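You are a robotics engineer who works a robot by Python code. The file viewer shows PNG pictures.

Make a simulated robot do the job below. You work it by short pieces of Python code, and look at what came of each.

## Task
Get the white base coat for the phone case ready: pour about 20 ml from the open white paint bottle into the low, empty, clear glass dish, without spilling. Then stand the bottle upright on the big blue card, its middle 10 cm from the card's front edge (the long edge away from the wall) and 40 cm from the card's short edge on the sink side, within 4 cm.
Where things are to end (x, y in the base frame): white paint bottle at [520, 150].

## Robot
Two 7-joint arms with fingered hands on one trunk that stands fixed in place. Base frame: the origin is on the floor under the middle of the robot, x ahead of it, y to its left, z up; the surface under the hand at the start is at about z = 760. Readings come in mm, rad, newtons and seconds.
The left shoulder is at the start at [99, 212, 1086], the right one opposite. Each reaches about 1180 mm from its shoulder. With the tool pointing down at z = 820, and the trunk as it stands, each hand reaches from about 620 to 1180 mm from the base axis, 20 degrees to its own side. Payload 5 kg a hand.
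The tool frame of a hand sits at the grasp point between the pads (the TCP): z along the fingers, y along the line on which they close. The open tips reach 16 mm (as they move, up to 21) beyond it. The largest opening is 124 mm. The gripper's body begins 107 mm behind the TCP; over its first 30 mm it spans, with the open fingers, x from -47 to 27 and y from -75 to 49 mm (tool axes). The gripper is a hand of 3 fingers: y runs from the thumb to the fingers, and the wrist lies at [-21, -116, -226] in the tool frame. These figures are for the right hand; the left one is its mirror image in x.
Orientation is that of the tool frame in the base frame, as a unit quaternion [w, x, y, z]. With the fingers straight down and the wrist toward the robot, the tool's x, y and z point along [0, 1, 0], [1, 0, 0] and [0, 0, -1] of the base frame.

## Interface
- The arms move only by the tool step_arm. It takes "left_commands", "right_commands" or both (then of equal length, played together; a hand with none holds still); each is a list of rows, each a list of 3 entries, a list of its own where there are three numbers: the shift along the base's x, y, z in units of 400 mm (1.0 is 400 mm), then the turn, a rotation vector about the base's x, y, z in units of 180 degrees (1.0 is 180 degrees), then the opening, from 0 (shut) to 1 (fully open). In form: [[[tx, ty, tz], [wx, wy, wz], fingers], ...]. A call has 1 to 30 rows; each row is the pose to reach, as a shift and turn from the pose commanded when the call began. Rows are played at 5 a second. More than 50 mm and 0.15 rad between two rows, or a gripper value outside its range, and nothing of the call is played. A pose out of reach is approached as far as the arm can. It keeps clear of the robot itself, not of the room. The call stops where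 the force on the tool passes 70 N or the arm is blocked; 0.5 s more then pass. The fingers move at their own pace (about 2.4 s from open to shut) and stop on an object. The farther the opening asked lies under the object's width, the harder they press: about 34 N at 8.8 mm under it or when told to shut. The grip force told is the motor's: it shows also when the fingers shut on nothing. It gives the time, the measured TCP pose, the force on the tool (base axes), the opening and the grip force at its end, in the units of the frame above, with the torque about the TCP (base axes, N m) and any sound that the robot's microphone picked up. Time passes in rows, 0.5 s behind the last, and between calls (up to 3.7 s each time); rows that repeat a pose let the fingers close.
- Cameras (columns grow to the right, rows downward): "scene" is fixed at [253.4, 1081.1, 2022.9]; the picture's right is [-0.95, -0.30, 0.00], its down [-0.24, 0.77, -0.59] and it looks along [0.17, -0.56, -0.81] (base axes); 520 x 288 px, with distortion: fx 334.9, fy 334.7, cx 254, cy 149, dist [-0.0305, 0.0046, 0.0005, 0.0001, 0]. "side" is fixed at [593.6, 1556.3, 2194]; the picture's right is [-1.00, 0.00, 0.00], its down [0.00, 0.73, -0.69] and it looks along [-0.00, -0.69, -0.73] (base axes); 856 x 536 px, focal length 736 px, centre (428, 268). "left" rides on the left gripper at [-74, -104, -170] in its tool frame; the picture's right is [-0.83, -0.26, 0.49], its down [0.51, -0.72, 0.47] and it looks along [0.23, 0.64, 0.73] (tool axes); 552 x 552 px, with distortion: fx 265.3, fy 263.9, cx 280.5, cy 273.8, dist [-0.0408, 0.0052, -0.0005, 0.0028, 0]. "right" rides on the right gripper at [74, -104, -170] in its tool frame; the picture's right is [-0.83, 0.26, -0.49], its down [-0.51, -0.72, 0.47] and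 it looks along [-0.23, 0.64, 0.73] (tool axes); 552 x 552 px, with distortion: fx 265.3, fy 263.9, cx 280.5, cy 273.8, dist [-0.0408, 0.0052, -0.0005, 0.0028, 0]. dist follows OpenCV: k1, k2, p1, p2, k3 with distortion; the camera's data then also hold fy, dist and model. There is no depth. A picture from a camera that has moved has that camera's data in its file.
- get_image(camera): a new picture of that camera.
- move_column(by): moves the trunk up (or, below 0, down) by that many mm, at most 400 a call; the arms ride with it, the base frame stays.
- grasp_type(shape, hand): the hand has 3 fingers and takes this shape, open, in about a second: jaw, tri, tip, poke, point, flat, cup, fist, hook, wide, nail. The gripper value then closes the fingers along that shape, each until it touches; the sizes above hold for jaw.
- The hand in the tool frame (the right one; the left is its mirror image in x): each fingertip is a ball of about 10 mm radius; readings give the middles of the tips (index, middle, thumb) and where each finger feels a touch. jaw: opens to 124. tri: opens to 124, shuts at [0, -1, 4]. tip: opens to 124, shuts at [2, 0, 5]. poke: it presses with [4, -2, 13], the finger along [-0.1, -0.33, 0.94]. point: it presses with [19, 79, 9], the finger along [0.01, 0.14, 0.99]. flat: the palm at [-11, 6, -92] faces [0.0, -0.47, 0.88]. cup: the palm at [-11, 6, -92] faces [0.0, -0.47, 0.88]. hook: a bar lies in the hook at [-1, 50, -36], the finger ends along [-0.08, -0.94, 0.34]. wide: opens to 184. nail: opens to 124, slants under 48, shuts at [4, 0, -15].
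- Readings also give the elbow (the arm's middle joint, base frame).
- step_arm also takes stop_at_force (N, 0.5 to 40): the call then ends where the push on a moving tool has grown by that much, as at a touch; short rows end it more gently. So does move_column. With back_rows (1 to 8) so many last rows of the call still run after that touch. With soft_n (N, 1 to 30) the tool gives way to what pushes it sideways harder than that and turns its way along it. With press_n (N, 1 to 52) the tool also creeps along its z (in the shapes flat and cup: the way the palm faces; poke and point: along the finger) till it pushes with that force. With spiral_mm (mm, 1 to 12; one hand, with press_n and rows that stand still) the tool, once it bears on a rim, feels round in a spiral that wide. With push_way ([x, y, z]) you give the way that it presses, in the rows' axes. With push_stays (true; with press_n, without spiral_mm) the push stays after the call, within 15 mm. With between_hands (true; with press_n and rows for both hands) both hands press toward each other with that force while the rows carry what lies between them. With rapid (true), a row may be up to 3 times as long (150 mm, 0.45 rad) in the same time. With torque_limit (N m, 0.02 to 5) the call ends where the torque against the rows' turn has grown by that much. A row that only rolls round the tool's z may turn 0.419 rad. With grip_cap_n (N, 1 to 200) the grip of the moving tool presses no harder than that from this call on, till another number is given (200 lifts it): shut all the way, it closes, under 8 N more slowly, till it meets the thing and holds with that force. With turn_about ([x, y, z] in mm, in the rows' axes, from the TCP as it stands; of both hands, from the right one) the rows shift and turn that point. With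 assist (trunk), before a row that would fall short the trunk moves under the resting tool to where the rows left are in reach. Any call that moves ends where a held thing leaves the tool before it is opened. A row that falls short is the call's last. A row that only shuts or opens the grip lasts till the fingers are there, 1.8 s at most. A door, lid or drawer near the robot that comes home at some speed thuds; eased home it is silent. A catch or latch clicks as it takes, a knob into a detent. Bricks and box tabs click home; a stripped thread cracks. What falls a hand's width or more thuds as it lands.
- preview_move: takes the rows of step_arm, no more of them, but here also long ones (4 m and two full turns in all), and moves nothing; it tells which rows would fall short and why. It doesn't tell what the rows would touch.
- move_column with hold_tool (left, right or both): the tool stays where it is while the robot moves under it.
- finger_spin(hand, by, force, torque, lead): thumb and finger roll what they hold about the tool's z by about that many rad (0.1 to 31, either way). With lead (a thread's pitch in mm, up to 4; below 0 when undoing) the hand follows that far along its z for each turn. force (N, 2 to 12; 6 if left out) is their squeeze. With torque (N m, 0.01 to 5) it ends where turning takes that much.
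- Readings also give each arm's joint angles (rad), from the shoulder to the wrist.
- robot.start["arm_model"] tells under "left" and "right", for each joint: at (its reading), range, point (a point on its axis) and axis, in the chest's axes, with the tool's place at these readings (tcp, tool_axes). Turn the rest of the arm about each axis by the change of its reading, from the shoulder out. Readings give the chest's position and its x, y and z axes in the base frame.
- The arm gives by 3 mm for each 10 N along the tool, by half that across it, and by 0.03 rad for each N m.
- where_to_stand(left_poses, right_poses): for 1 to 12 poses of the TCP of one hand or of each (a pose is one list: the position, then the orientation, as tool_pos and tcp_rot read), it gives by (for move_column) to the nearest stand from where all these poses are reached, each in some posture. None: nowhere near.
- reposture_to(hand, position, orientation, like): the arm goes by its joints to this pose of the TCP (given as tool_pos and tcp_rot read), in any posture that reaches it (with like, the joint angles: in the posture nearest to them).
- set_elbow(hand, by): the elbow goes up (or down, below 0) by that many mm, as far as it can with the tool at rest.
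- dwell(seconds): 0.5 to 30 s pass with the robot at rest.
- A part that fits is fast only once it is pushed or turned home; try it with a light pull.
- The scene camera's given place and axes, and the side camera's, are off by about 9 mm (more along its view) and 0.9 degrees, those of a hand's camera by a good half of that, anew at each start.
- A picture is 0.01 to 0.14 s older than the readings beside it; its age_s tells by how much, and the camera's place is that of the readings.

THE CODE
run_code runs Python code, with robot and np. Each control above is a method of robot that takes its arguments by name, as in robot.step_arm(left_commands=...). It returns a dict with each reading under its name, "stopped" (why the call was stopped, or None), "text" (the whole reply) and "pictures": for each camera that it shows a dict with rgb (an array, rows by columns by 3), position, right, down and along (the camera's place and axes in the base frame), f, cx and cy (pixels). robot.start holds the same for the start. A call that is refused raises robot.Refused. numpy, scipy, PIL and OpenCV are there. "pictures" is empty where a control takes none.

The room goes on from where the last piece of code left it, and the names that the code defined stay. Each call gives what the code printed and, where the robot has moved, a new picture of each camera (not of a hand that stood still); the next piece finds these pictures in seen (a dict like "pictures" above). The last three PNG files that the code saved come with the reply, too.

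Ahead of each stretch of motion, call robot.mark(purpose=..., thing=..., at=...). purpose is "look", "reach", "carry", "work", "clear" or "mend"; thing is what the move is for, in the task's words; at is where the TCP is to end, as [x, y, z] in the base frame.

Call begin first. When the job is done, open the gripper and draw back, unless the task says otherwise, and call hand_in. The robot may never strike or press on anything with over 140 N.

Request:
begin()

```text
The code runs in /workdir/runs/start0.
time: 0.0
left_tool_pos: [632.4, 425.4, 1053.2]
left_tcp_rot: [0.0, 0.707, 0.707, 0.001]
left_wrist_force: [-0.2, 0.2, 0.3]
left_wrist_torque: [-0.02, -0.02, 0.04]
left_finger_gap: 123.6
left_grip_force: 0.0
left_shape: jaw
left_fingertips: [[-9.1, 71.0, 2.9], [15.7, 71.3, 5.2], [0.1, -72.5, 1.4]]
left_joint angles: [1.442, 1.171, -0.154, 2.108, 1.239, -1.789, 0.565]
left_elbow: [260.4, 649.9, 980.6]
right_tool_pos: [810.4, -125.9, 1057.5]
right_tcp_rot: [0.0, 0.707, 0.707, 0.0]
right_wrist_force: [0.3, -0.3, 0.6]
right_wrist_torque: [-0.01, 0.0, 0.0]
right_finger_gap: 123.4
right_grip_force: 0.1
right_shape: jaw
right_fingertips: [[9.1, 70.8, 4.6], [-16.1, 71.8, 4.9], [0.0, -71.3, 1.5]]
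right_joint angles: [2.103, 0.654, -1.002, 1.794, -2.119, 1.738, -2.218]
right_elbow: [494.7, -482.1, 1066.1]
trunk travel left (down, up): [-275.0, 288.0]
chest position: [83.4, 0.1, 1098.2]
chest axes: [[0.8074, -0.0002, -0.59], [0.0002, 1.0, 0.0], [0.59, -0.0001, 0.8074]]
at 0 s; pictures: scene, right, left, side
```

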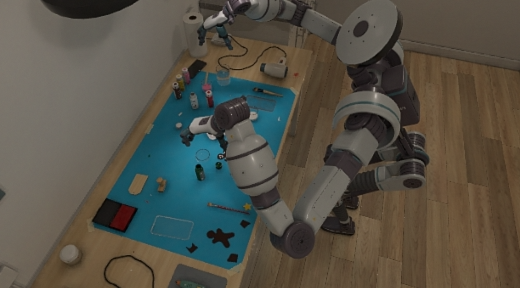

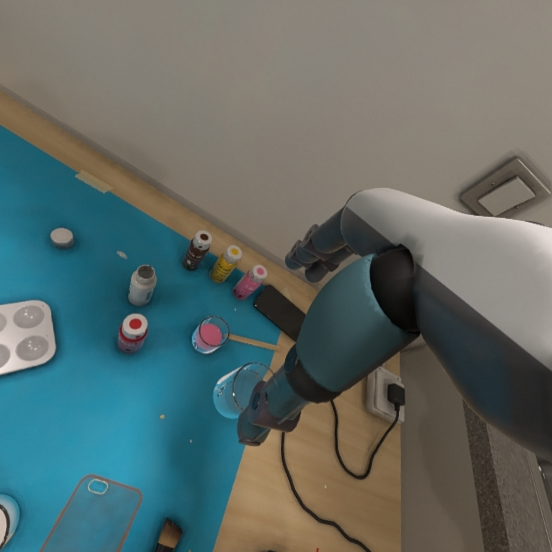

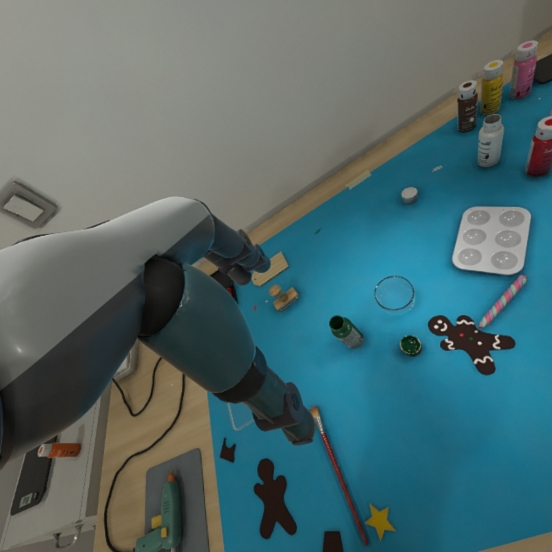

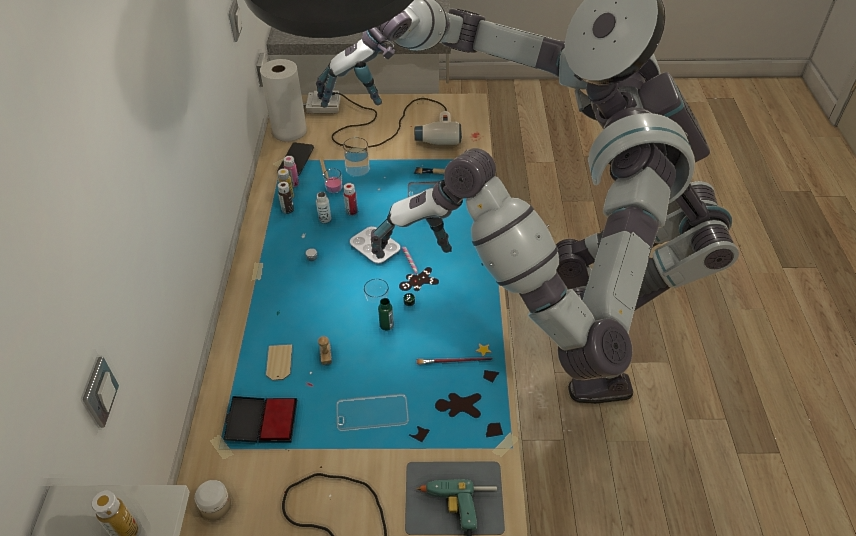

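```python
import cv2, json
from PIL import Image
S=robot.start
print(S.keys())
for k,v in S['pictures'].items():
    print(k,{a:(b if a!='rgb' else b.shape) for a,b in v.items()})
print(json.dumps(S['arm_model'],default=str))
def crop(p,box,name,s=4):
    im=Image.fromarray(p['rgb']).crop(box); im=im.resize((im.width*s,im.height*s),Image.BICUBIC); im.save(name)
P=S['pictures']
crop(P['side'],(240,120,520,360),'a.png',4)
crop(P['right'],(0,180,300,450),'b.png',4)
crop(P['left'],(300,20,552,400),'c.png',3)
```

```text
dict_keys(['stopped', 'text', 'time', 'left_tool_pos', 'left_tcp_rot', 'left_wrist_force', 'left_wrist_torque', 'left_finger_gap', 'left_grip_force', 'left_shape', 'left_fingertips', 'left_joint angles', 'left_elbow', 'right_tool_pos', 'right_tcp_rot', 'right_wrist_force', 'right_wrist_torque', 'right_finger_gap', 'right_grip_force', 'right_shape', 'right_fingertips', 'right_joint angles', 'right_elbow', 'trunk travel left (down, up)', 'chest position', 'chest axes', 'pictures', 'arm_model'])
scene {'position': array([ 253.4, 1081.1, 2022.9]), 'right': array([-0.955 , -0.2967,  0.    ]), 'down': array([-0.2405,  0.7741, -0.5856]), 'along': array([ 0.1738, -0.5592, -0.8106]), 'f': 334.9, 'cx': 254.0, 'cy': 149.0, 'fy': 334.7, 'dist': array([-0.0305,  0.0046,  0.0005,  0.0001,  0.    ]), 'model': 'radial', 'age_s': 0.031, 'rgb': (288, 520, 3)}
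right {'position': array([ 706.9,  -52.4, 1227.5]), 'right': array([ 0.2619, -0.8292,  0.4938]), 'down': array([-0.721 , -0.5082, -0.4711]), 'along': array([ 0.6416, -0.2327, -0.7309]), 'f': 265.3, 'cx': 280.5, 'cy': 273.8, 'fy': 263.9, 'dist': array([-0.0408,  0.0052, -0.0005,  0.0028,  0.    ]), 'model': 'radial', 'age_s': 0.026, 'rgb': (552, 552, 3)}
left {'position': array([ 529.4,  352.1, 1225.8]), 'right': array([-0.2619, -0.8299, -0.4927]), 'down': array([-0.7218,  0.5073, -0.4709]), 'along': array([ 0.6407,  0.2323, -0.7318]), 'f': 265.3, 'cx': 280.5, 'cy': 273.8, 'fy': 263.9, 'dist': array([-0.0408,  0.0052, -0.0005,  0.0028,  0.    ]), 'model': 'radial', 'age_s': 0.041, 'rgb': (552, 552, 3)}
side {'position': array([ 593.6, 1556.3, 2194. ]), 'right': array([-1.    ,  0.0046,  0.    ]), 'down': array([ 0.0034,  0.7284, -0.6852]), 'along': array([-0.0032, -0.6852, -0.7284]), 'f': 736.3, 'cx': 428.0, 'cy': 268.0, 'age_s': 0.026, 'rgb': (536, 856, 3)}
{"left": {"at": [1.44129, 1.17164, -0.15324, 2.10888, 1.23971, -1.78879, 0.56531], "range": [[-1.15192, 2.96706], [-0.40143, 2.56563], [-2.56563, 2.56563], [0.03491, 2.51327], [-2.86234, 2.86234], [-2.00713, 2.00713], [-3.00197, 3.00197]], "point": [[20.0, 127.9, 0.0], [20.0, 211.7, 0.0], [75.3, 344.0, -7.2], [213.9, 650.4, 10.5], [235.2, 603.8, 147.1], [244.8, 446.7, 402.8], [297.4, 446.7, 386.9]], "axis": [[0.0, -1.0, 0.0], [0.1291, 0.0, 0.9916], [-0.3854, -0.9214, 0.0502], [0.8833, -0.3841, -0.2689], [-0.0318, 0.5232, -0.8516], [-0.1553, -0.8443, -0.5129], [-0.9571, 0.0, 0.2897]], "slides": [false, false, false, false, false, false, false], "tcp": [471.3, 425.3, 289.0], "tool_axes": [[0.0001, 1.0, 0.0002], [0.8074, -0.0002, 0.5901], [0.5901, 0.0001, -0.8074]]}, "right": {"at": [2.10277, 0.65467, -1.00199, 1.79402,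 -2.11866, 1.73748, -2.21814], "range": [[-1.15192, 2.96706], [-0.40143, 2.56563], [-2.56563, 2.56563], [0.03491, 2.51327], [-2.86234, 2.86234], [-2.00713, 2.00713], [-3.00197, 3.00197]], "point": [[20.0, -128.0, 0.0], [20.0, -211.7, 0.0], [118.1, -299.1, 57.7], [353.1, -479.0, 218.5], [380.3, -383.9, 325.6], [384.3, -147.7, 511.0], [437.0, -147.7, 495.0]], "axis": [[0.0, -1.0, 0.0], [0.5072, 0.0, -0.8618], [0.6837, -0.6089, 0.4023], [-0.71, -0.4273, 0.5598], [0.0134, 0.7866, 0.6174], [-0.2313, 0.6031, -0.7634], [0.9571, 0.0002, -0.2898]], "slides": [false, false, false, false, false, false, false], "tcp": [610.9, -126.3, 397.2], "tool_axes": [[-0.0002, 1.0, 0.0001], [0.8074, 0.0001, 0.59], [0.59, 0.0002, -0.8074]]}}
at 0 s; pictures: a.png, b.png, c.png
```

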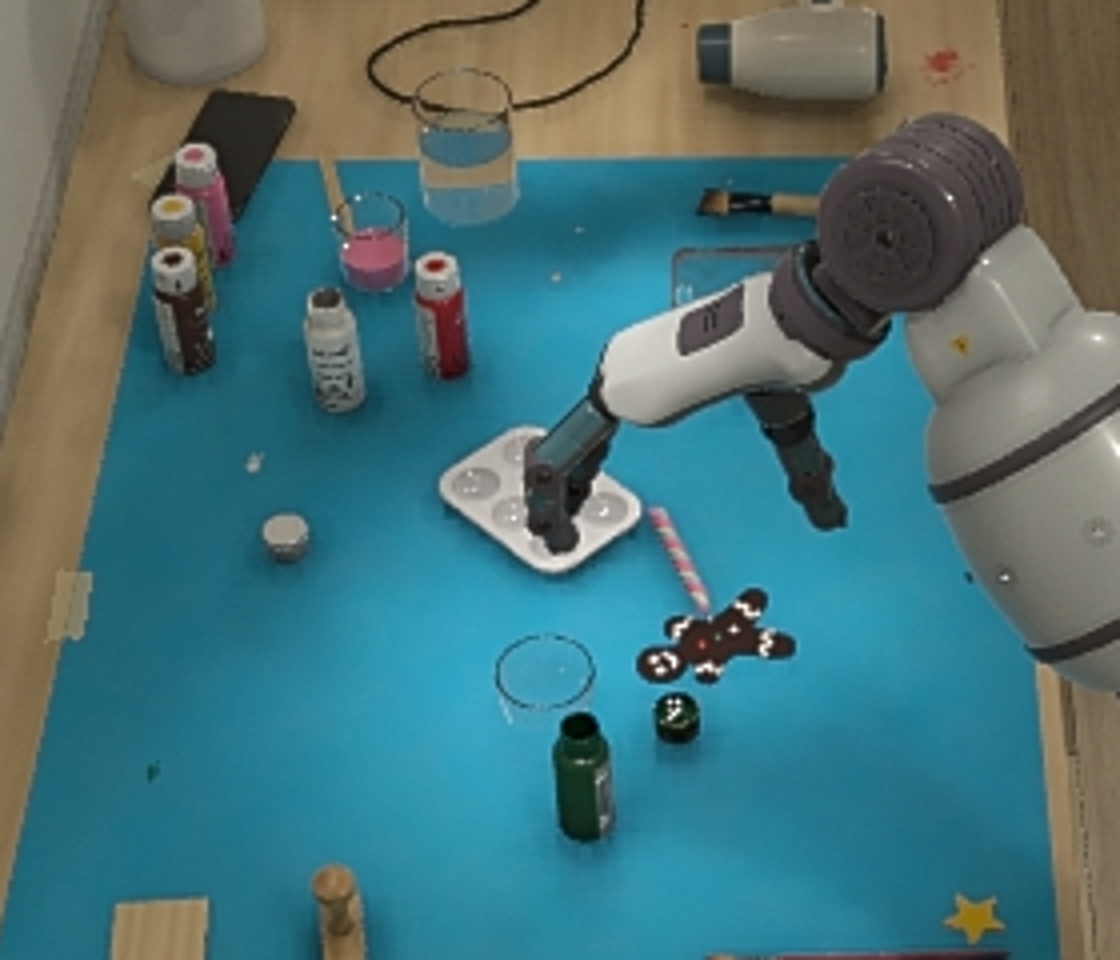

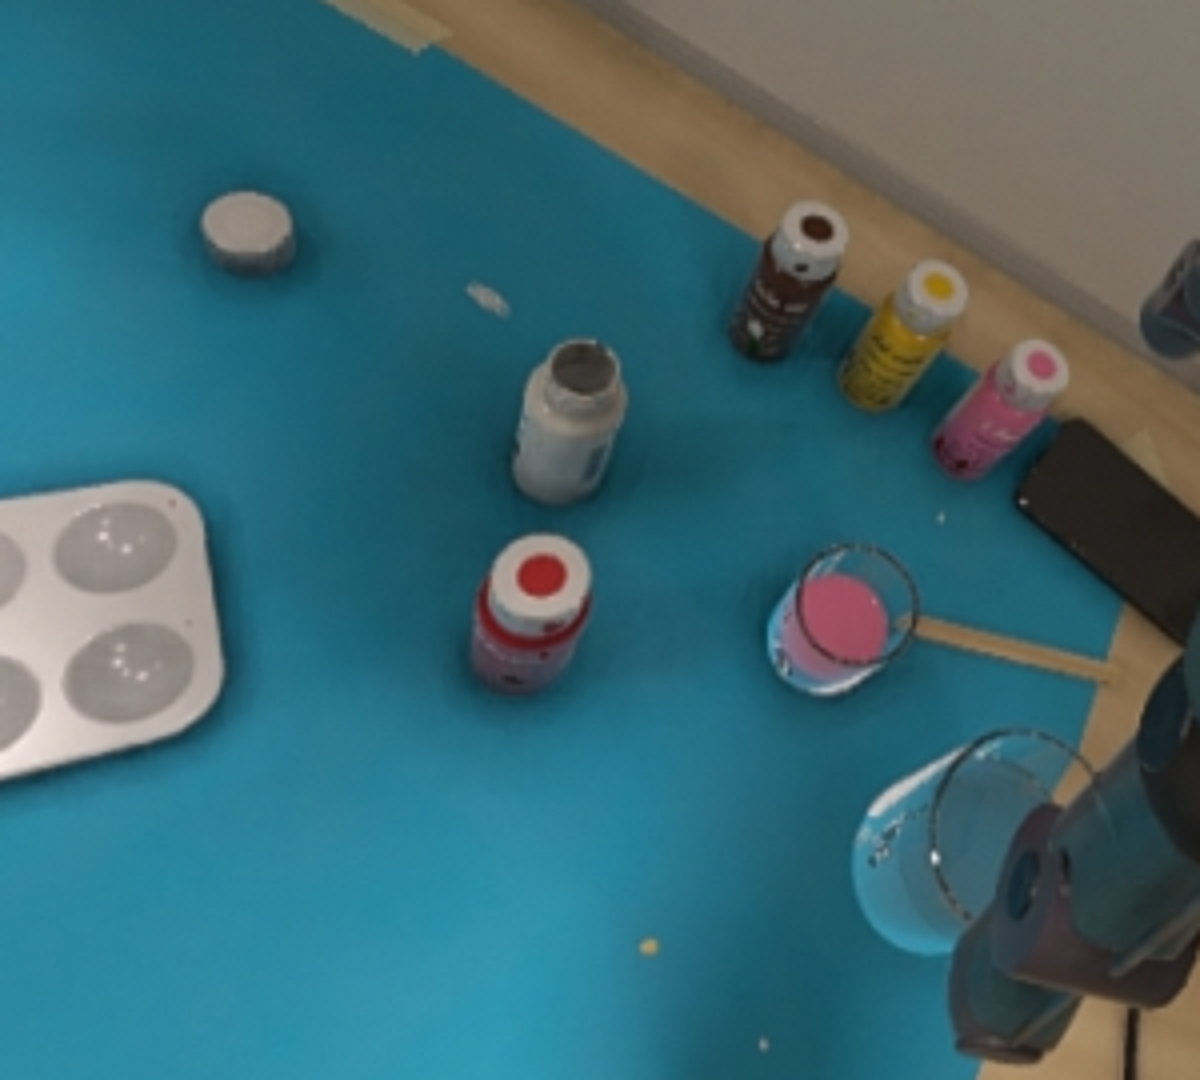

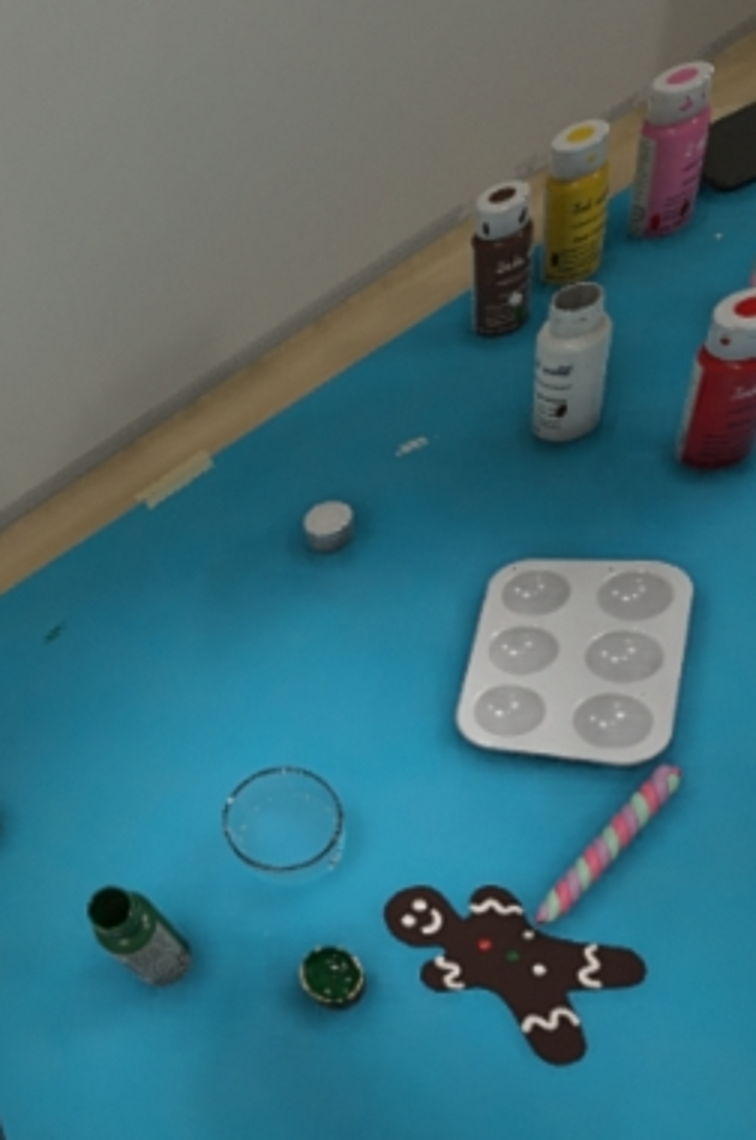

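```python
from scipy.spatial.transform import Rotation as Rot
from scipy.optimize import least_squares
def Kd(p):
    K=np.array([[p['f'],0,p['cx']],[0,p.get('fy',p['f']),p['cy']],[0,0,1.]])
    return K,np.array(p.get('dist',np.zeros(5)),float)
def Rm(p):
    M=np.array([p['right'],p['down'],p['along']],float)
    u,s,vt=np.linalg.svd(M); return u@vt
def ray(p,uv):
    K,d=Kd(p); x=cv2.undistortPoints(np.array([[uv]],float),K,d)[0,0]
    v=Rm(p).T@np.array([x[0],x[1],1]); return np.array(p['position'],float),v/np.linalg.norm(v)
def proj(p,X):
    K,d=Kd(p); X=np.atleast_2d(np.array(X,float)); c=(X-p['position'])@Rm(p).T
    return cv2.projectPoints(c,np.zeros(3),np.zeros(3),K,d)[0][:,0,:]
def onz(p,uv,z):
    o,v=ray(p,uv); return o+v*(z-o[2])/v[2]
def tri(obs):
    A=np.zeros((3,3));b=np.zeros(3);rs=[ray(p,uv) for p,uv in obs]
    for o,v in rs:
        M=np.eye(3)-np.outer(v,v);A+=M;b+=M@o
    X=np.linalg.solve(A,b)
    return X,[round(float(np.linalg.norm(np.cross(X-o,v))),1) for o,v in rs]
sa=lambda x,y:(240+x/4-.5,120+y/4-.5)
rb=lambda x,y:(x/4-.5,180+y/4-.5)
lc=lambda x,y:(300+x/3-.5,20+y/3-.5)
pts={
 'wmouth':dict(side=sa(326,298),right=rb(584,367),left=lc(577,296)),
 'cap':dict(side=sa(286,528),right=rb(247,222),left=lc(328,518)),
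 'brown':dict(side=sa(174,258),right=rb(816,229),left=lc(502,195)),
 'yellow':dict(side=sa(172,207),right=rb(938,287),left=lc(580,135)),
 'pink':dict(side=sa(195,154),right=rb(1041,364),left=lc(683,75)),
 'red':dict(side=sa(436,265),right=rb(541,574),left=lc(748,307)),
 'smear':dict(side=sa(254,462),right=rb(488,299),left=lc(412,446)),
 'dish':dict(side=sa(546,672),left=lc(283,819)),
 'green':dict(side=sa(580,724),left=lc(108,907)),
 'gcap':dict(side=sa(677,709),left=lc(332,974)),
 'gred':dict(side=sa(702,644),left=lc(485,944)),
 'gsm':dict(side=sa(153,771),left=lc(55,632)),
 'w1':dict(side=sa(476,483),right=rb(115,547),left=lc(536,593)),
 'spot':dict(right=rb(941,517),left=lc(718,236)),
 'yspot':dict(side=sa(556,277),right=rb(649,947)),
 'wspot':dict(side=sa(578,230),right=rb(763,1044)),
}
for k,o in pts.items():
    X,e=tri([(P[c],uv) for c,uv in o.items()]); print(k,X.round(1),e)
for uv in [(512,449),(222,449),(496,161),(280,160)]:
    print(uv,onz(P['side'],uv,760).round())
crop(P['scene'],(120,40,310,230),'a.png',6)
crop(P['left'],(455,95,525,185),'b.png',10)
crop(P['left'],(320,260,440,370),'c.png',8)
```

```text
wmouth [889.9  26.5 866.4] [10.6, 7.6, 7.8]
cap [910.8 174.5 793.5] [11.2, 8.5, 6.6]
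brown [995.8 -10.3 871.8] [8.6, 7.3, 8.5]
yellow [1003.6  -66.   871.8] [7.9, 6.9, 8.1]
pink [ 993.4 -120.4  875.6] [7.5, 6.7, 8.0]
red [818.2  -3.3 868.5] [12.2, 7.6, 8.9]
smear [942.6  94.1 776.6] [10.5, 8.2, 7.3]
dish [724.3 318.1 812.5] [6.8, 6.8]
green [697.4 412.9 871.5] [6.8, 6.8]
gcap [643.9 339.1 799.6] [8.2, 8.2]
gred [629.2 272.3 787. ] [8.6, 8.6]
gsm [966.  373.8 783.3] [4.9, 4.9]
w1 [788.6 124.3 783.3] [12.0, 7.7, 6.8]
spot [ 970.  -133.5  769.1] [2.0, 2.0]
yspot [ 742.1 -101.5  774.3] [10.4, 10.4]
wspot [ 727.8 -154.1  774.7] [10.4, 10.4]
(512, 449) [407. 748. 760.]
(222, 449) [1037.  745.  760.]
(496, 161) [ 375. -247.  760.]
(280, 160) [1044. -255.  760.]
at 0 s; pictures: a.png, b.png, c.png
```

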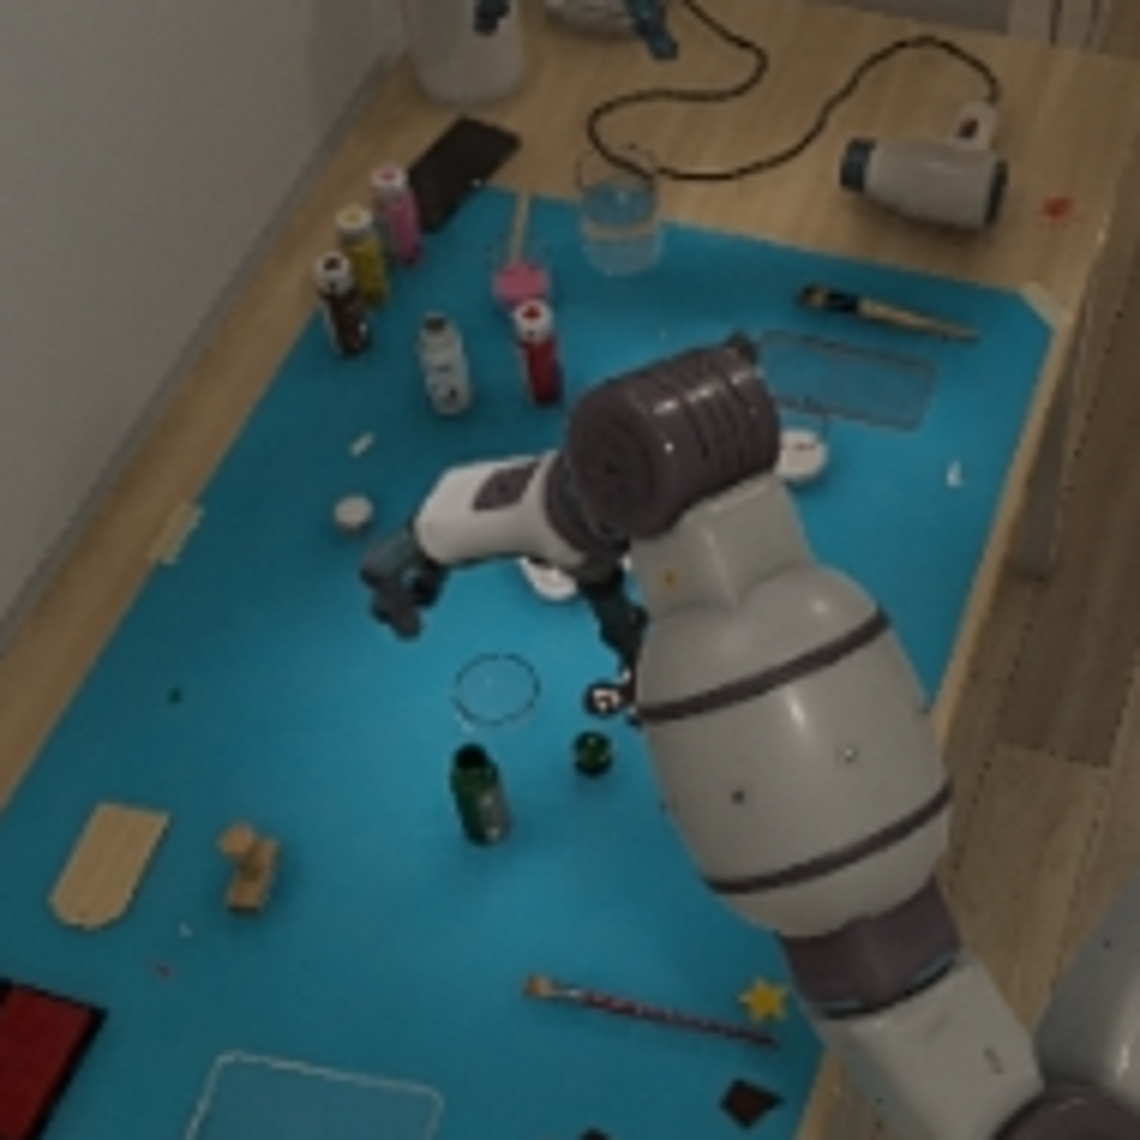

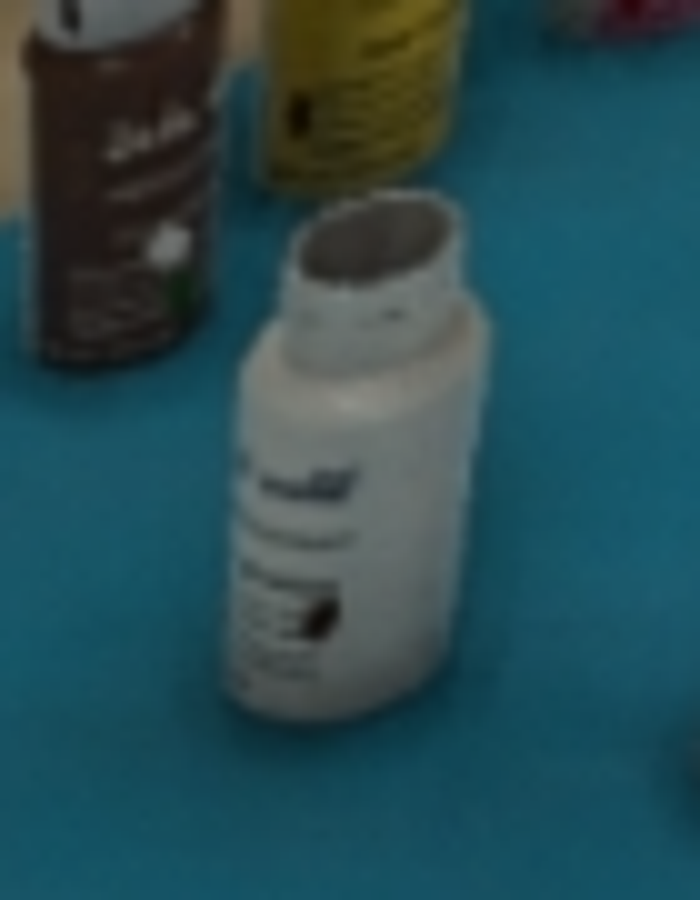

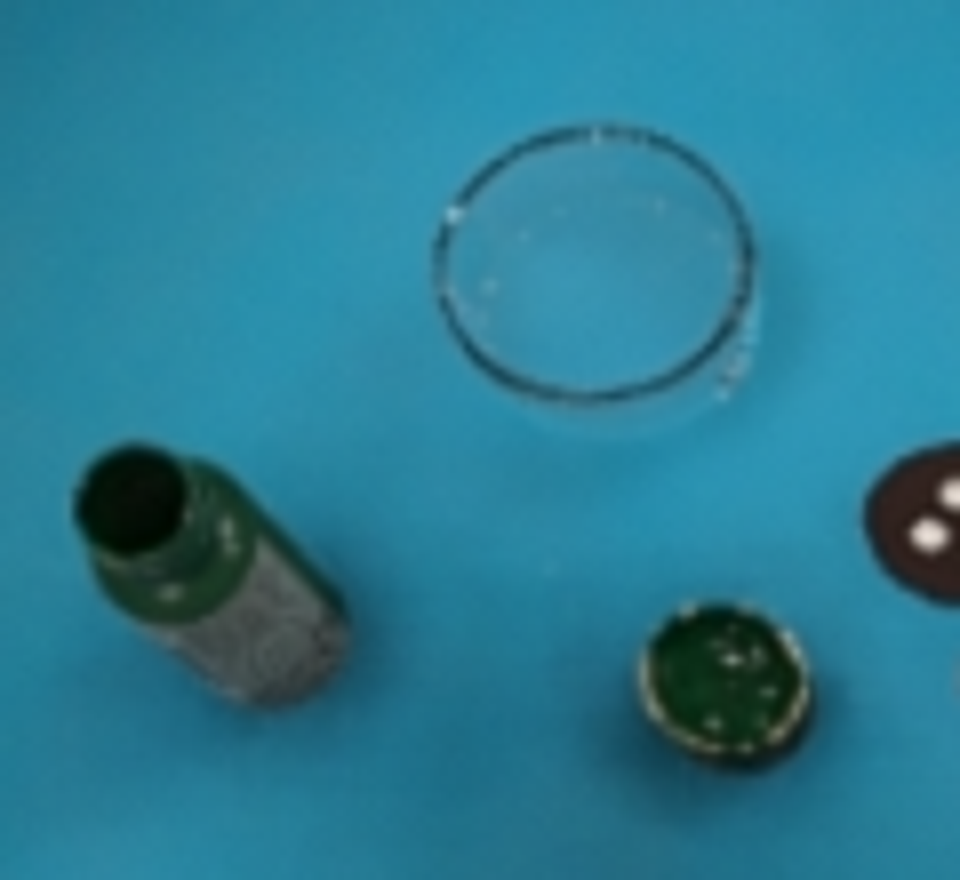

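```python
sc=lambda x,y:(120+x/6-.5,40+y/6-.5)
add={'wmouth':sc(435,322),'cap':sc(352,510),'brown':sc(332,264),'yellow':sc(352,216),'pink':sc(389,176),'red':sc(532,313),'smear':sc(361,444),'dish':sc(497,689),'green':sc(470,755),'gcap':sc(592,747),'gsm':sc(174,695),'yspot':sc(662,333)}
for k,v in add.items(): pts[k]['scene']=v
pts['star']=dict(side=sa(975,918),scene=sc(764,1000),left=(380,520.5))
pts['tapeA']=dict(side=sa(91,573),right=rb(449,34),left=lc(213,465),scene=sc(201,512))
pts['corner']=dict(side=sa(340,160)) ; del pts['corner']
flat=['smear','gsm','spot','yspot','wspot','star','tapeA']
cams=['scene','side','left','right']
def adj(p,d):
    q=dict(p); M=Rm(p)@Rot.from_rotvec(d[3:]).as_matrix().T
    q['position']=np.array(p['position'])+d[:3]; q['right'],q['down'],q['along']=M; return q
names=list(pts)
def res(x):
    r=[]; C={c:adj(P[c],x[6*i:6*i+6]) for i,c in enumerate(cams)}
    for i,c in enumerate(cams):
        s=1 if i<2 else .55
        r+=list(x[6*i:6*i+3]/(6*s))+list(x[6*i+3:6*i+6]/(0.01*s))
    for j,k in enumerate(names):
        X=x[25+3*j:28+3*j]
        for c,uv in pts[k].items(): r+=list((proj(C[c],X)[0]-uv)/0.5)
        if k in flat: r.append((X[2]-x[24])/1.)
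    r.append((x[24]-761)/3)
    return np.array(r)
x0=np.r_[np.zeros(24),761,np.concatenate([tri([(P[c],uv) for c,uv in pts[k].items()])[0] for k in names])]
sol=least_squares(res,x0,loss='soft_l1',x_scale='jac')
x=sol.x; print(sol.cost,x[24]); 
for i,c in enumerate(cams): print(c,x[6*i:6*i+3].round(1),np.degrees(x[6*i+3:6*i+6]).round(2))
C={c:adj(P[c],x[6*i:6*i+6]) for i,c in enumerate(cams)}
D0={c:x[6*i:6*i+6].copy() for i,c in enumerate(cams)}
W={}
for j,k in enumerate(names):
    W[k]=x[25+3*j:28+3*j]; print(k,W[k].round(1),[round(float(np.linalg.norm(proj(C[c],W[k])[0]-uv)),1) for c,uv in pts[k].items()])
for uv in [(512,449),(222,449),(496,161),(280,160)]:
    print(uv,onz(C['side'],uv,761).round())
print(onz(C['scene'],sc(800,450),790),onz(C['right'],(0,515),790))
crop(P['right'],(0,440,200,552),'b.png',5)
crop(P['side'],(380,20,560,300),'a.png',4)
```

```text
28.788546725955886 762.1083860226067
scene [ 1.4 -2.5 -0.4] [-0.15 -0.48 -0.56]
side [1.2 3.9 1.7] [ 0.19 -0.47  0.21]
left [-1.8 -1.9 -1.5] [ 0.33  0.2  -0.15]
right [ 0.8  1.5 -0.3] [-0.22  0.35  0.23]
wmouth [899.5  24.3 854.2] [0.1, 0.0, 0.0, 0.2]
cap [919.8 175.3 781.7] [0.0, 0.0, 0.1, 0.2]
brown [1008.9  -14.   857.8] [0.1, 0.3, 0.2, 0.1]
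yellow [1017.5  -71.8  857. ] [0.3, 0.2, 0.1, 0.3]
pink [1008.2 -128.8  859. ] [0.2, 0.1, 0.2, 0.1]
red [826.6  -6.  855.7] [0.5, 0.3, 0.6, 0.2]
smear [953.1  93.2 762.4] [0.4, 0.1, 0.1, 0.1]
dish [737.8 313.3 789.6] [0.0, 0.0, 0.1]
green [708.8 413.  855.3] [0.1, 0.0, 0.2]
gcap [654.  336.3 779.4] [0.1, 0.0, 0.1]
gred [639.5 265.6 762.7] [0.0, 0.0]
gsm [985.6 371.5 762.5] [0.3, 0.3, 0.2]
w1 [794.8 124.4 772.3] [0.4, 0.1, 0.1]
spot [ 968.8 -134.7  762.4] [0.3, 0.2]
yspot [ 752.  -103.1  762. ] [0.1, 0.0, 0.1]
wspot [ 737.5 -157.   762. ] [0.2, 0.1]
star [472.1 489.  761.9] [0.1, 0.1, 0.1]
tapeA [1053.3  195.9  761.7] [0.8, 7.5, 0.5, 0.6]
(512, 449) [424. 758. 761.]
(222, 449) [1054.  754.  761.]
(496, 161) [ 395. -230.  761.]
(280, 160) [1063. -243.  761.]
[588.11865526  19.16824362 790.        ] [612.68187403   0.98624767 790.        ]
at 0 s; pictures: b.png, a.png
```

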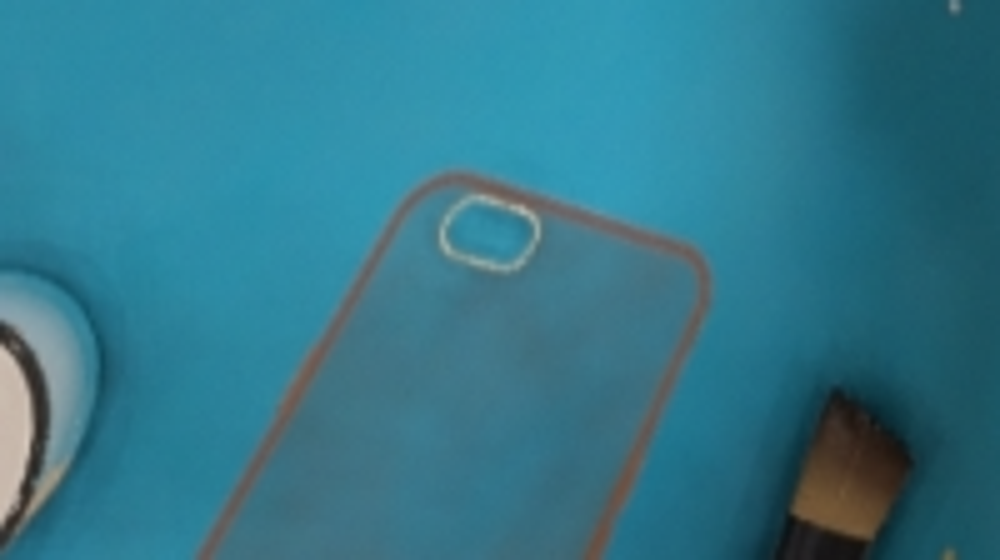

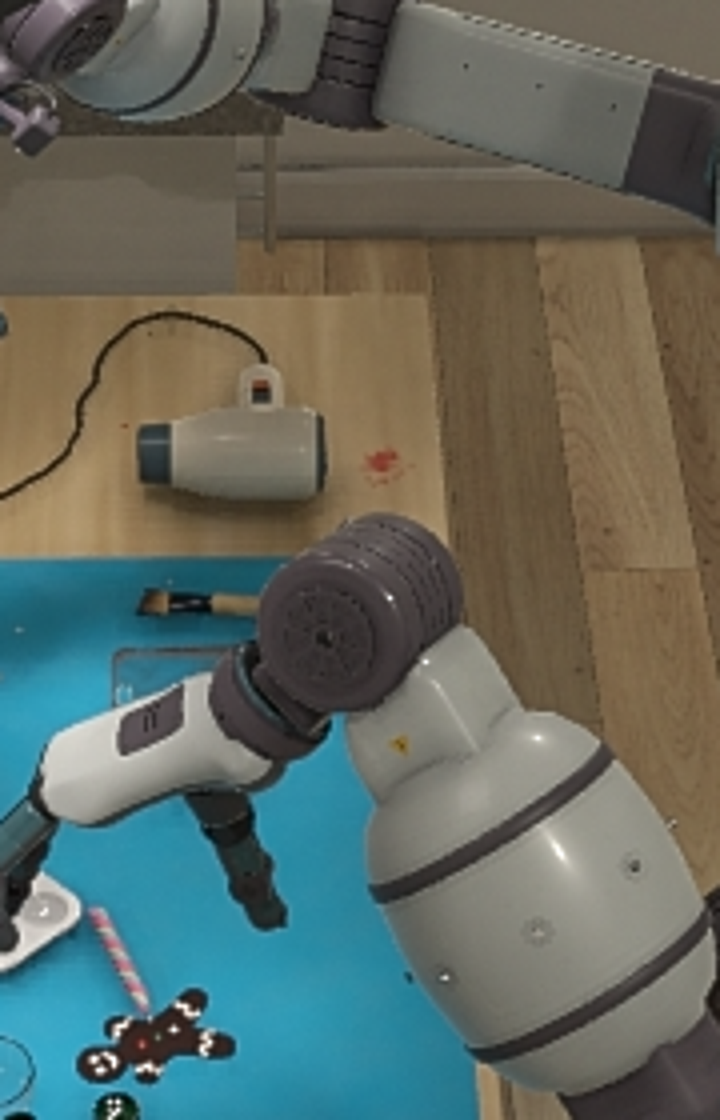

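```python
def circ(c,r,z,n=60):
    t=np.linspace(0,2*np.pi,n); return np.c_[c[0]+r*np.cos(t),c[1]+r*np.sin(t),np.full(n,z)]
def overlay(p,curves,box,name=None,s=8):
    im=np.array(Image.fromarray(p['rgb']).crop(box).resize(((box[2]-box[0])*s,(box[3]-box[1])*s),Image.BICUBIC))
    for cv in curves:
        uv=(proj(p,cv)+.5-np.array(box[:2]))*s
        for u in uv: cv2.circle(im,(int(u[0]),int(u[1])),1,(255,0,0),-1)
    if name: Image.fromarray(im).save(name)
    return im
B=W['wmouth'];Dh=W['dish']
l8=lambda x,y:(320+x/8-.5,260+y/8-.5)
rim=np.array([onz(C['left'],l8(*u),Dh[2]) for u in [(440,272),(750,262),(595,130),(585,400),(490,175),(700,160),(700,355),(480,365)]])
print(np.linalg.norm(rim[:,:2]-Dh[:2],axis=1).round(1))
cv=[circ(B,13.5,854),circ(B,20,762),circ(B,20,830),circ(B,13.5,838)]
a=overlay(C['left'],cv,(460,100,520,180),s=10); b=overlay(C['right'],cv,(113,245,173,325),s=10); c=overlay(C['side'],cv,(303,180,343,233),s=15)
Image.fromarray(np.hstack([a[:795],b[:795],c[:795]])).save('a.png')
overlay(C['left'],[circ(Dh,32,789.6),circ(Dh,32,762)],(360,260,430,330),'b.png',12)
```

```text
[31.7 29.7 32.  30.6 31.4 31.1 29.1 31.9]
at 0 s; pictures: a.png, b.png
```

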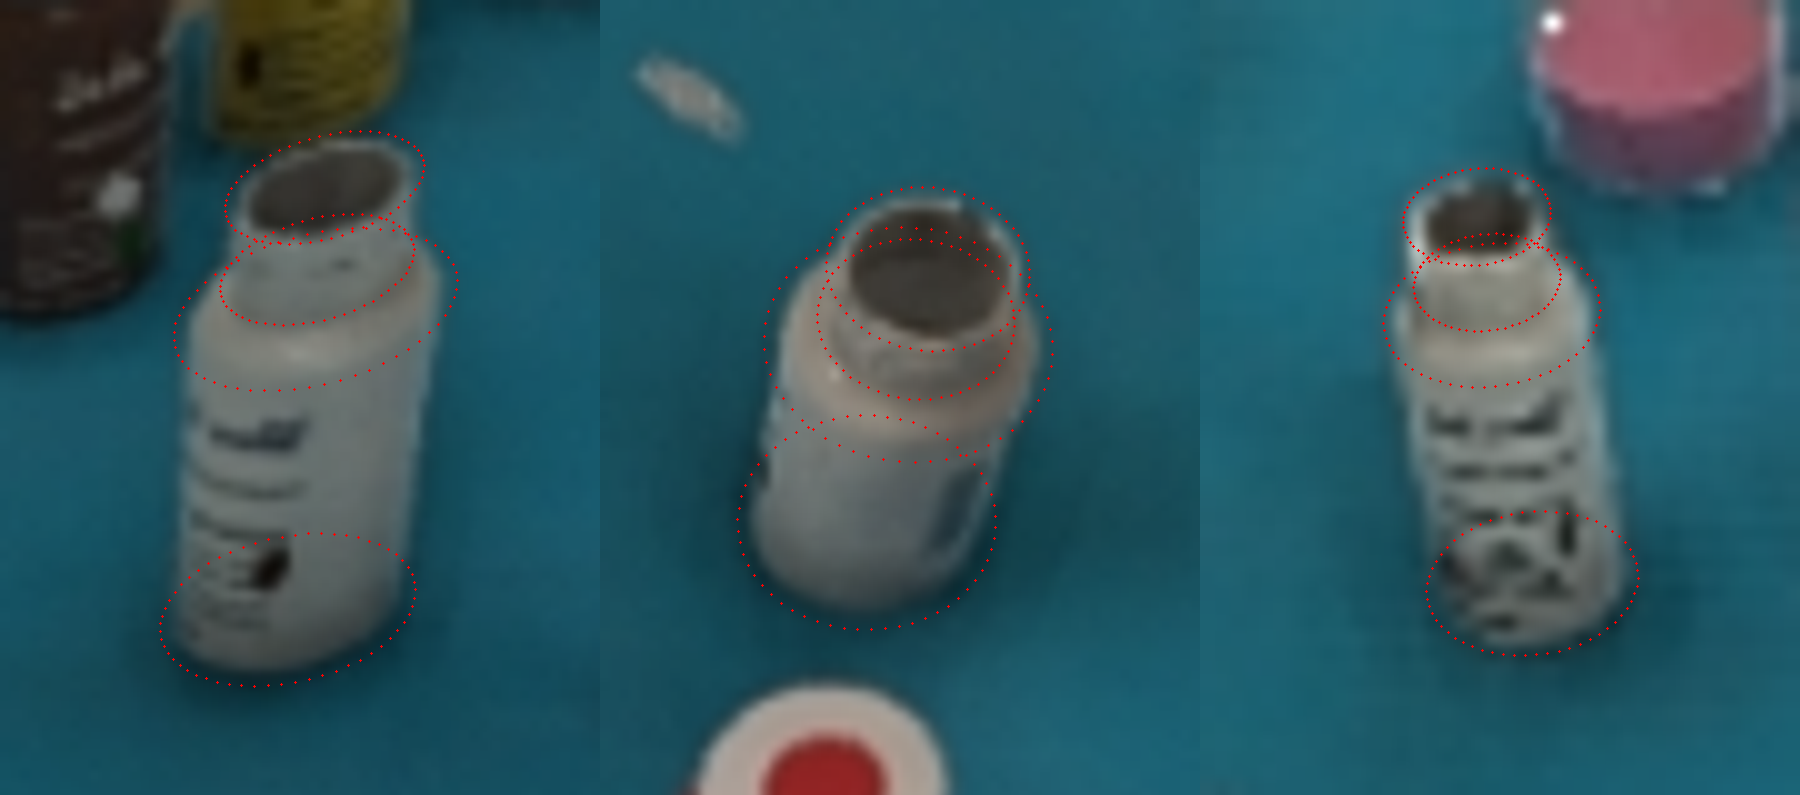

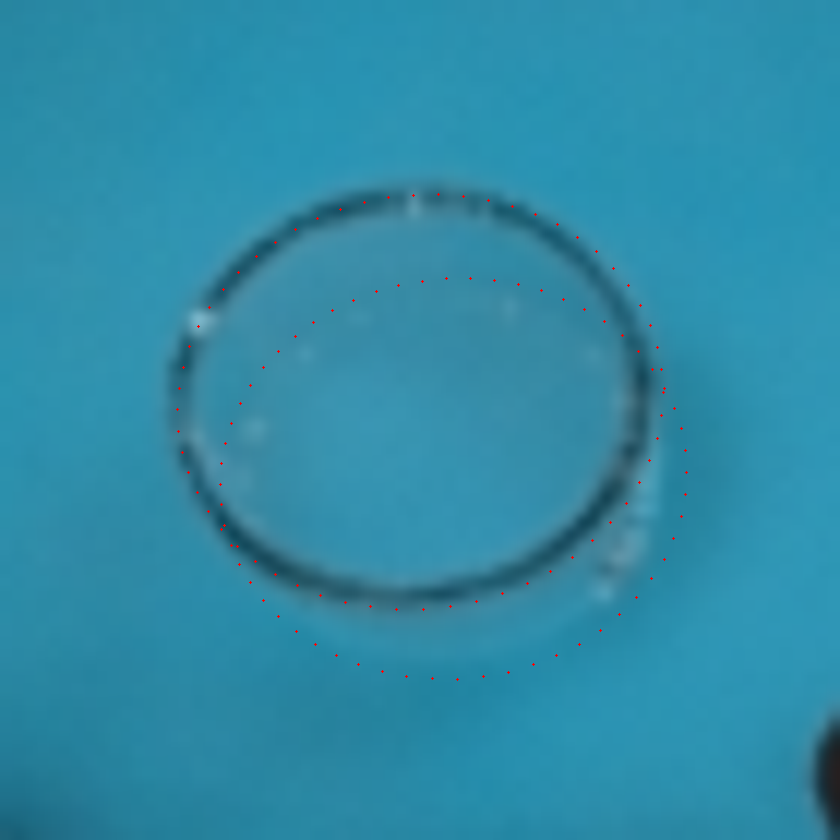

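```python
r=robot.dwell(seconds=3)
print(r['text']); print(r['left_wrist_force'],r['left_wrist_torque'],r['left_tool_pos'])
```

```text
time: 3.0
left_tool_pos: [632.3, 425.5, 1053.2]
left_tcp_rot: [0.0, 0.707, 0.707, 0.001]
left_wrist_force: [-0.6, 0.0, 0.7]
left_mean force: [0.13, -0.01, 0.05]
left_wrist_torque: [-0.02, -0.02, 0.0]
left_finger_gap: 123.6
left_grip_force: 0.0
left_shape: jaw
left_fingertips: [[-9.1, 71.0, 2.9], [15.7, 71.3, 5.2], [0.1, -72.5, 1.4]]
left_joint angles: [1.442, 1.171, -0.154, 2.108, 1.239, -1.789, 0.565]
left_elbow: [260.4, 649.9, 980.6]
right_tool_pos: [810.5, -125.8, 1057.5]
right_tcp_rot: [0.0, 0.707, 0.707, 0.0]
right_wrist_force: [0.2, 0.4, -0.9]
right_mean force: [-0.12, -0.05, 0.1]
right_wrist_torque: [0.0, 0.01, 0.03]
right_finger_gap: 123.4
right_grip_force: 0.2
right_shape: jaw
right_fingertips: [[9.1, 70.8, 4.6], [-16.1, 71.8, 4.9], [0.0, -71.3, 1.5]]
right_joint angles: [2.103, 0.654, -1.002, 1.794, -2.119, 1.738, -2.218]
right_elbow: [494.7, -482.1, 1066.1]
trunk travel left (down, up): [-275.0, 288.0]
chest position: [83.4, 0.1, 1098.2]
chest axes: [[0.8074, 0.0, -0.59], [0.0, 1.0, 0.0], [0.59, 0.0, 0.8074]]
[-0.6, 0.0, 0.7] [-0.02, -0.02, 0.0] [632.3, 425.5, 1053.2]
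at 3 s; pictures: scene, side
```

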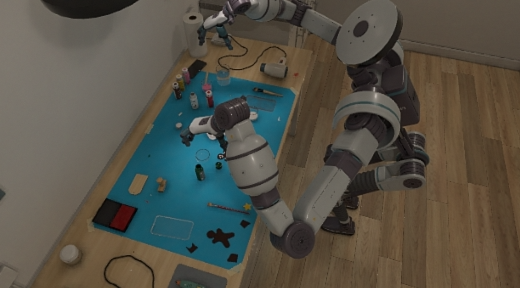

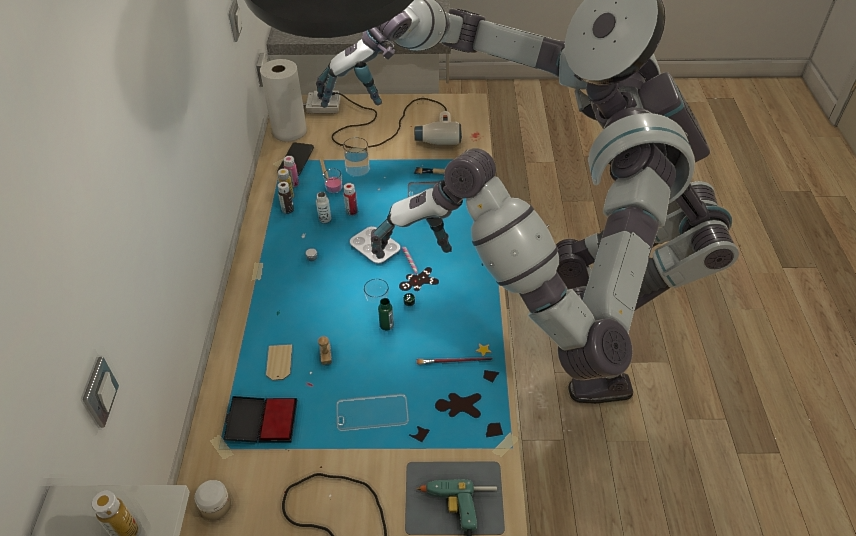

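```python
AM=S['arm_model']['left']
ch_p=np.array(S['chest position']); ch_R=np.array(S['chest axes']).T
q0=np.array(AM['at']); lo,hi=np.array(AM['range']).T
def fk(q,chp=None):
    chp=ch_p if chp is None else chp
    R=np.eye(3);t=np.zeros(3);ps=[]
    for i in range(7):
        p=np.array(AM['point'][i]);a=np.array(AM['axis'][i]);a=a/np.linalg.norm(a)
        ps.append(R@p+t)
        Ri=Rot.from_rotvec(a*(q[i]-q0[i])).as_matrix()
        t=R@(p-Ri@p)+t; R=R@Ri
    tcp=R@np.array(AM['tcp'])+t; T=R@np.array(AM['tool_axes']).T
    return ch_R@tcp+chp, ch_R@T, np.array([ch_R@p+chp for p in ps])
print(fk(q0))
def ik(p,R,qi,w=0.02):
    def f(q):
        t,T,_=fk(q); return np.r_[(t-p)/100,Rot.from_matrix(T@R.T).as_rotvec()*3,w*(q-qi)]
    s=least_squares(f,np.clip(qi,lo+.03,hi-.03),bounds=(lo+.02,hi-.02)); t,T,ps=fk(s.x)
    return s.x,np.linalg.norm(t-p),np.degrees(Rot.from_matrix(T@R.T).magnitude()),ps
def side_R(psi,al):
    psi,al=np.radians([psi,al]); z=np.array([np.cos(psi)*np.cos(al),np.sin(psi)*np.cos(al),-np.sin(al)]); y=np.array([-np.sin(psi),np.cos(psi),0]); return np.c_[np.cross(y,z),y,z]
def q2R(q): return Rot.from_quat([q[1],q[2],q[3],q[0]]).as_matrix()
def R2q(R): q=Rot.from_matrix(R).as_quat(); return [q[3],q[0],q[1],q[2]]
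p0=np.array(S['left_tool_pos']);R0=q2R(S['left_tcp_rot'])
def interp(pa,Ra,pb,Rb,n):
    rv=Rot.from_matrix(Rb@Ra.T).as_rotvec()
    return [(pa+(pb-pa)*s,Rot.from_rotvec(rv*s).as_matrix()@Ra) for s in np.arange(1,n+1)/n]
def follow(path,q,every=3):
    for i,(p,R) in enumerate(path):
        q,e,a,ps=ik(p,R,q)
        if i%every==every-1 or i==len(path)-1: print(i,q.round(2),round(e,1),round(a,1),'elbow',ps[3].round(),'wrist',ps[5].round(),ps[6].round())
    return q
G=np.array([899.5,24.3,806])
for psi,al in [(-70,25),(-60,25),(-80,25)]:
    print(psi,al); qg=follow(interp(p0,R0,G,side_R(psi,al),12),q0,4)
```

```text
(array([ 634.52268,  425.27684, 1053.4716 ]), array([[ 3.98740000e-04,  1.00005372e+00,  8.07600000e-05],
       [ 9.99999960e-01, -4.20490000e-04,  6.27200000e-05],
       [ 1.02480000e-04,  8.07400000e-05, -1.00005376e+00]]), array([[  99.57358,  127.996  , 1086.4    ],
       [  99.59034,  211.796  , 1086.4    ],
       [ 140.01802,  344.08566, 1047.95972],
       [ 262.42794,  650.45617,  980.4767 ],
       [ 360.21024,  603.83825, 1078.20054],
       [ 518.79286,  446.71076, 1278.98872],
       [ 551.8811 ,  446.70183, 1235.11706]]))
-70 25
3 [ 1.33  0.91 -0.22  2.1   1.06 -1.58  0.87] 0.0 0.0 elbow [319. 584. 878.] wrist [ 586.  380. 1167.] [ 622.  368. 1128.]
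7 [ 1.2   0.61 -0.29  1.99  0.8  -1.28  1.07] 0.0 0.0 elbow [344. 476. 770.] wrist [ 652.  295. 1032.] [ 692.  274. 1002.]
11 [ 1.11  0.28 -0.33  1.73  0.59 -0.87  1.16] 0.0 0.0 elbow [345. 331. 692.] wrist [718. 185. 882.] [762. 159. 863.]
-60 25
3 [ 1.32  0.91 -0.22  2.13  1.   -1.58  0.93] 0.0 0.0 elbow [317. 584. 876.] wrist [ 577.  371. 1164.] [ 615.  361. 1126.]
7 [ 1.18  0.6  -0.3   2.05  0.65 -1.3   1.2 ] 0.0 0.0 elbow [340. 471. 762.] wrist [ 634.  275. 1029.] [ 677.  258. 1000.]
11 [ 1.08  0.23 -0.34  1.8   0.29 -0.9   1.4 ] 0.0 0.0 elbow [332. 309. 678.] wrist [693. 151. 882.] [741. 133. 863.]
-80 25
3 [ 1.34  0.9  -0.22  2.07  1.11 -1.58  0.82] 0.0 0.0 elbow [323. 583. 880.] wrist [ 595.  388. 1170.] [ 630.  373. 1130.]
7 [ 1.23  0.61 -0.28  1.93  0.94 -1.28  0.94] 0.0 0.0 elbow [352. 479. 778.] wrist [ 672.  313. 1035.] [ 709.  287. 1004.]
11 [ 1.16  0.31 -0.32  1.64  0.89 -0.88  0.91] 0.0 0.0 elbow [362. 345. 708.] wrist [748. 214. 882.] [788. 181. 863.]
at 3 s; pictures: none, as the robot has not moved
```

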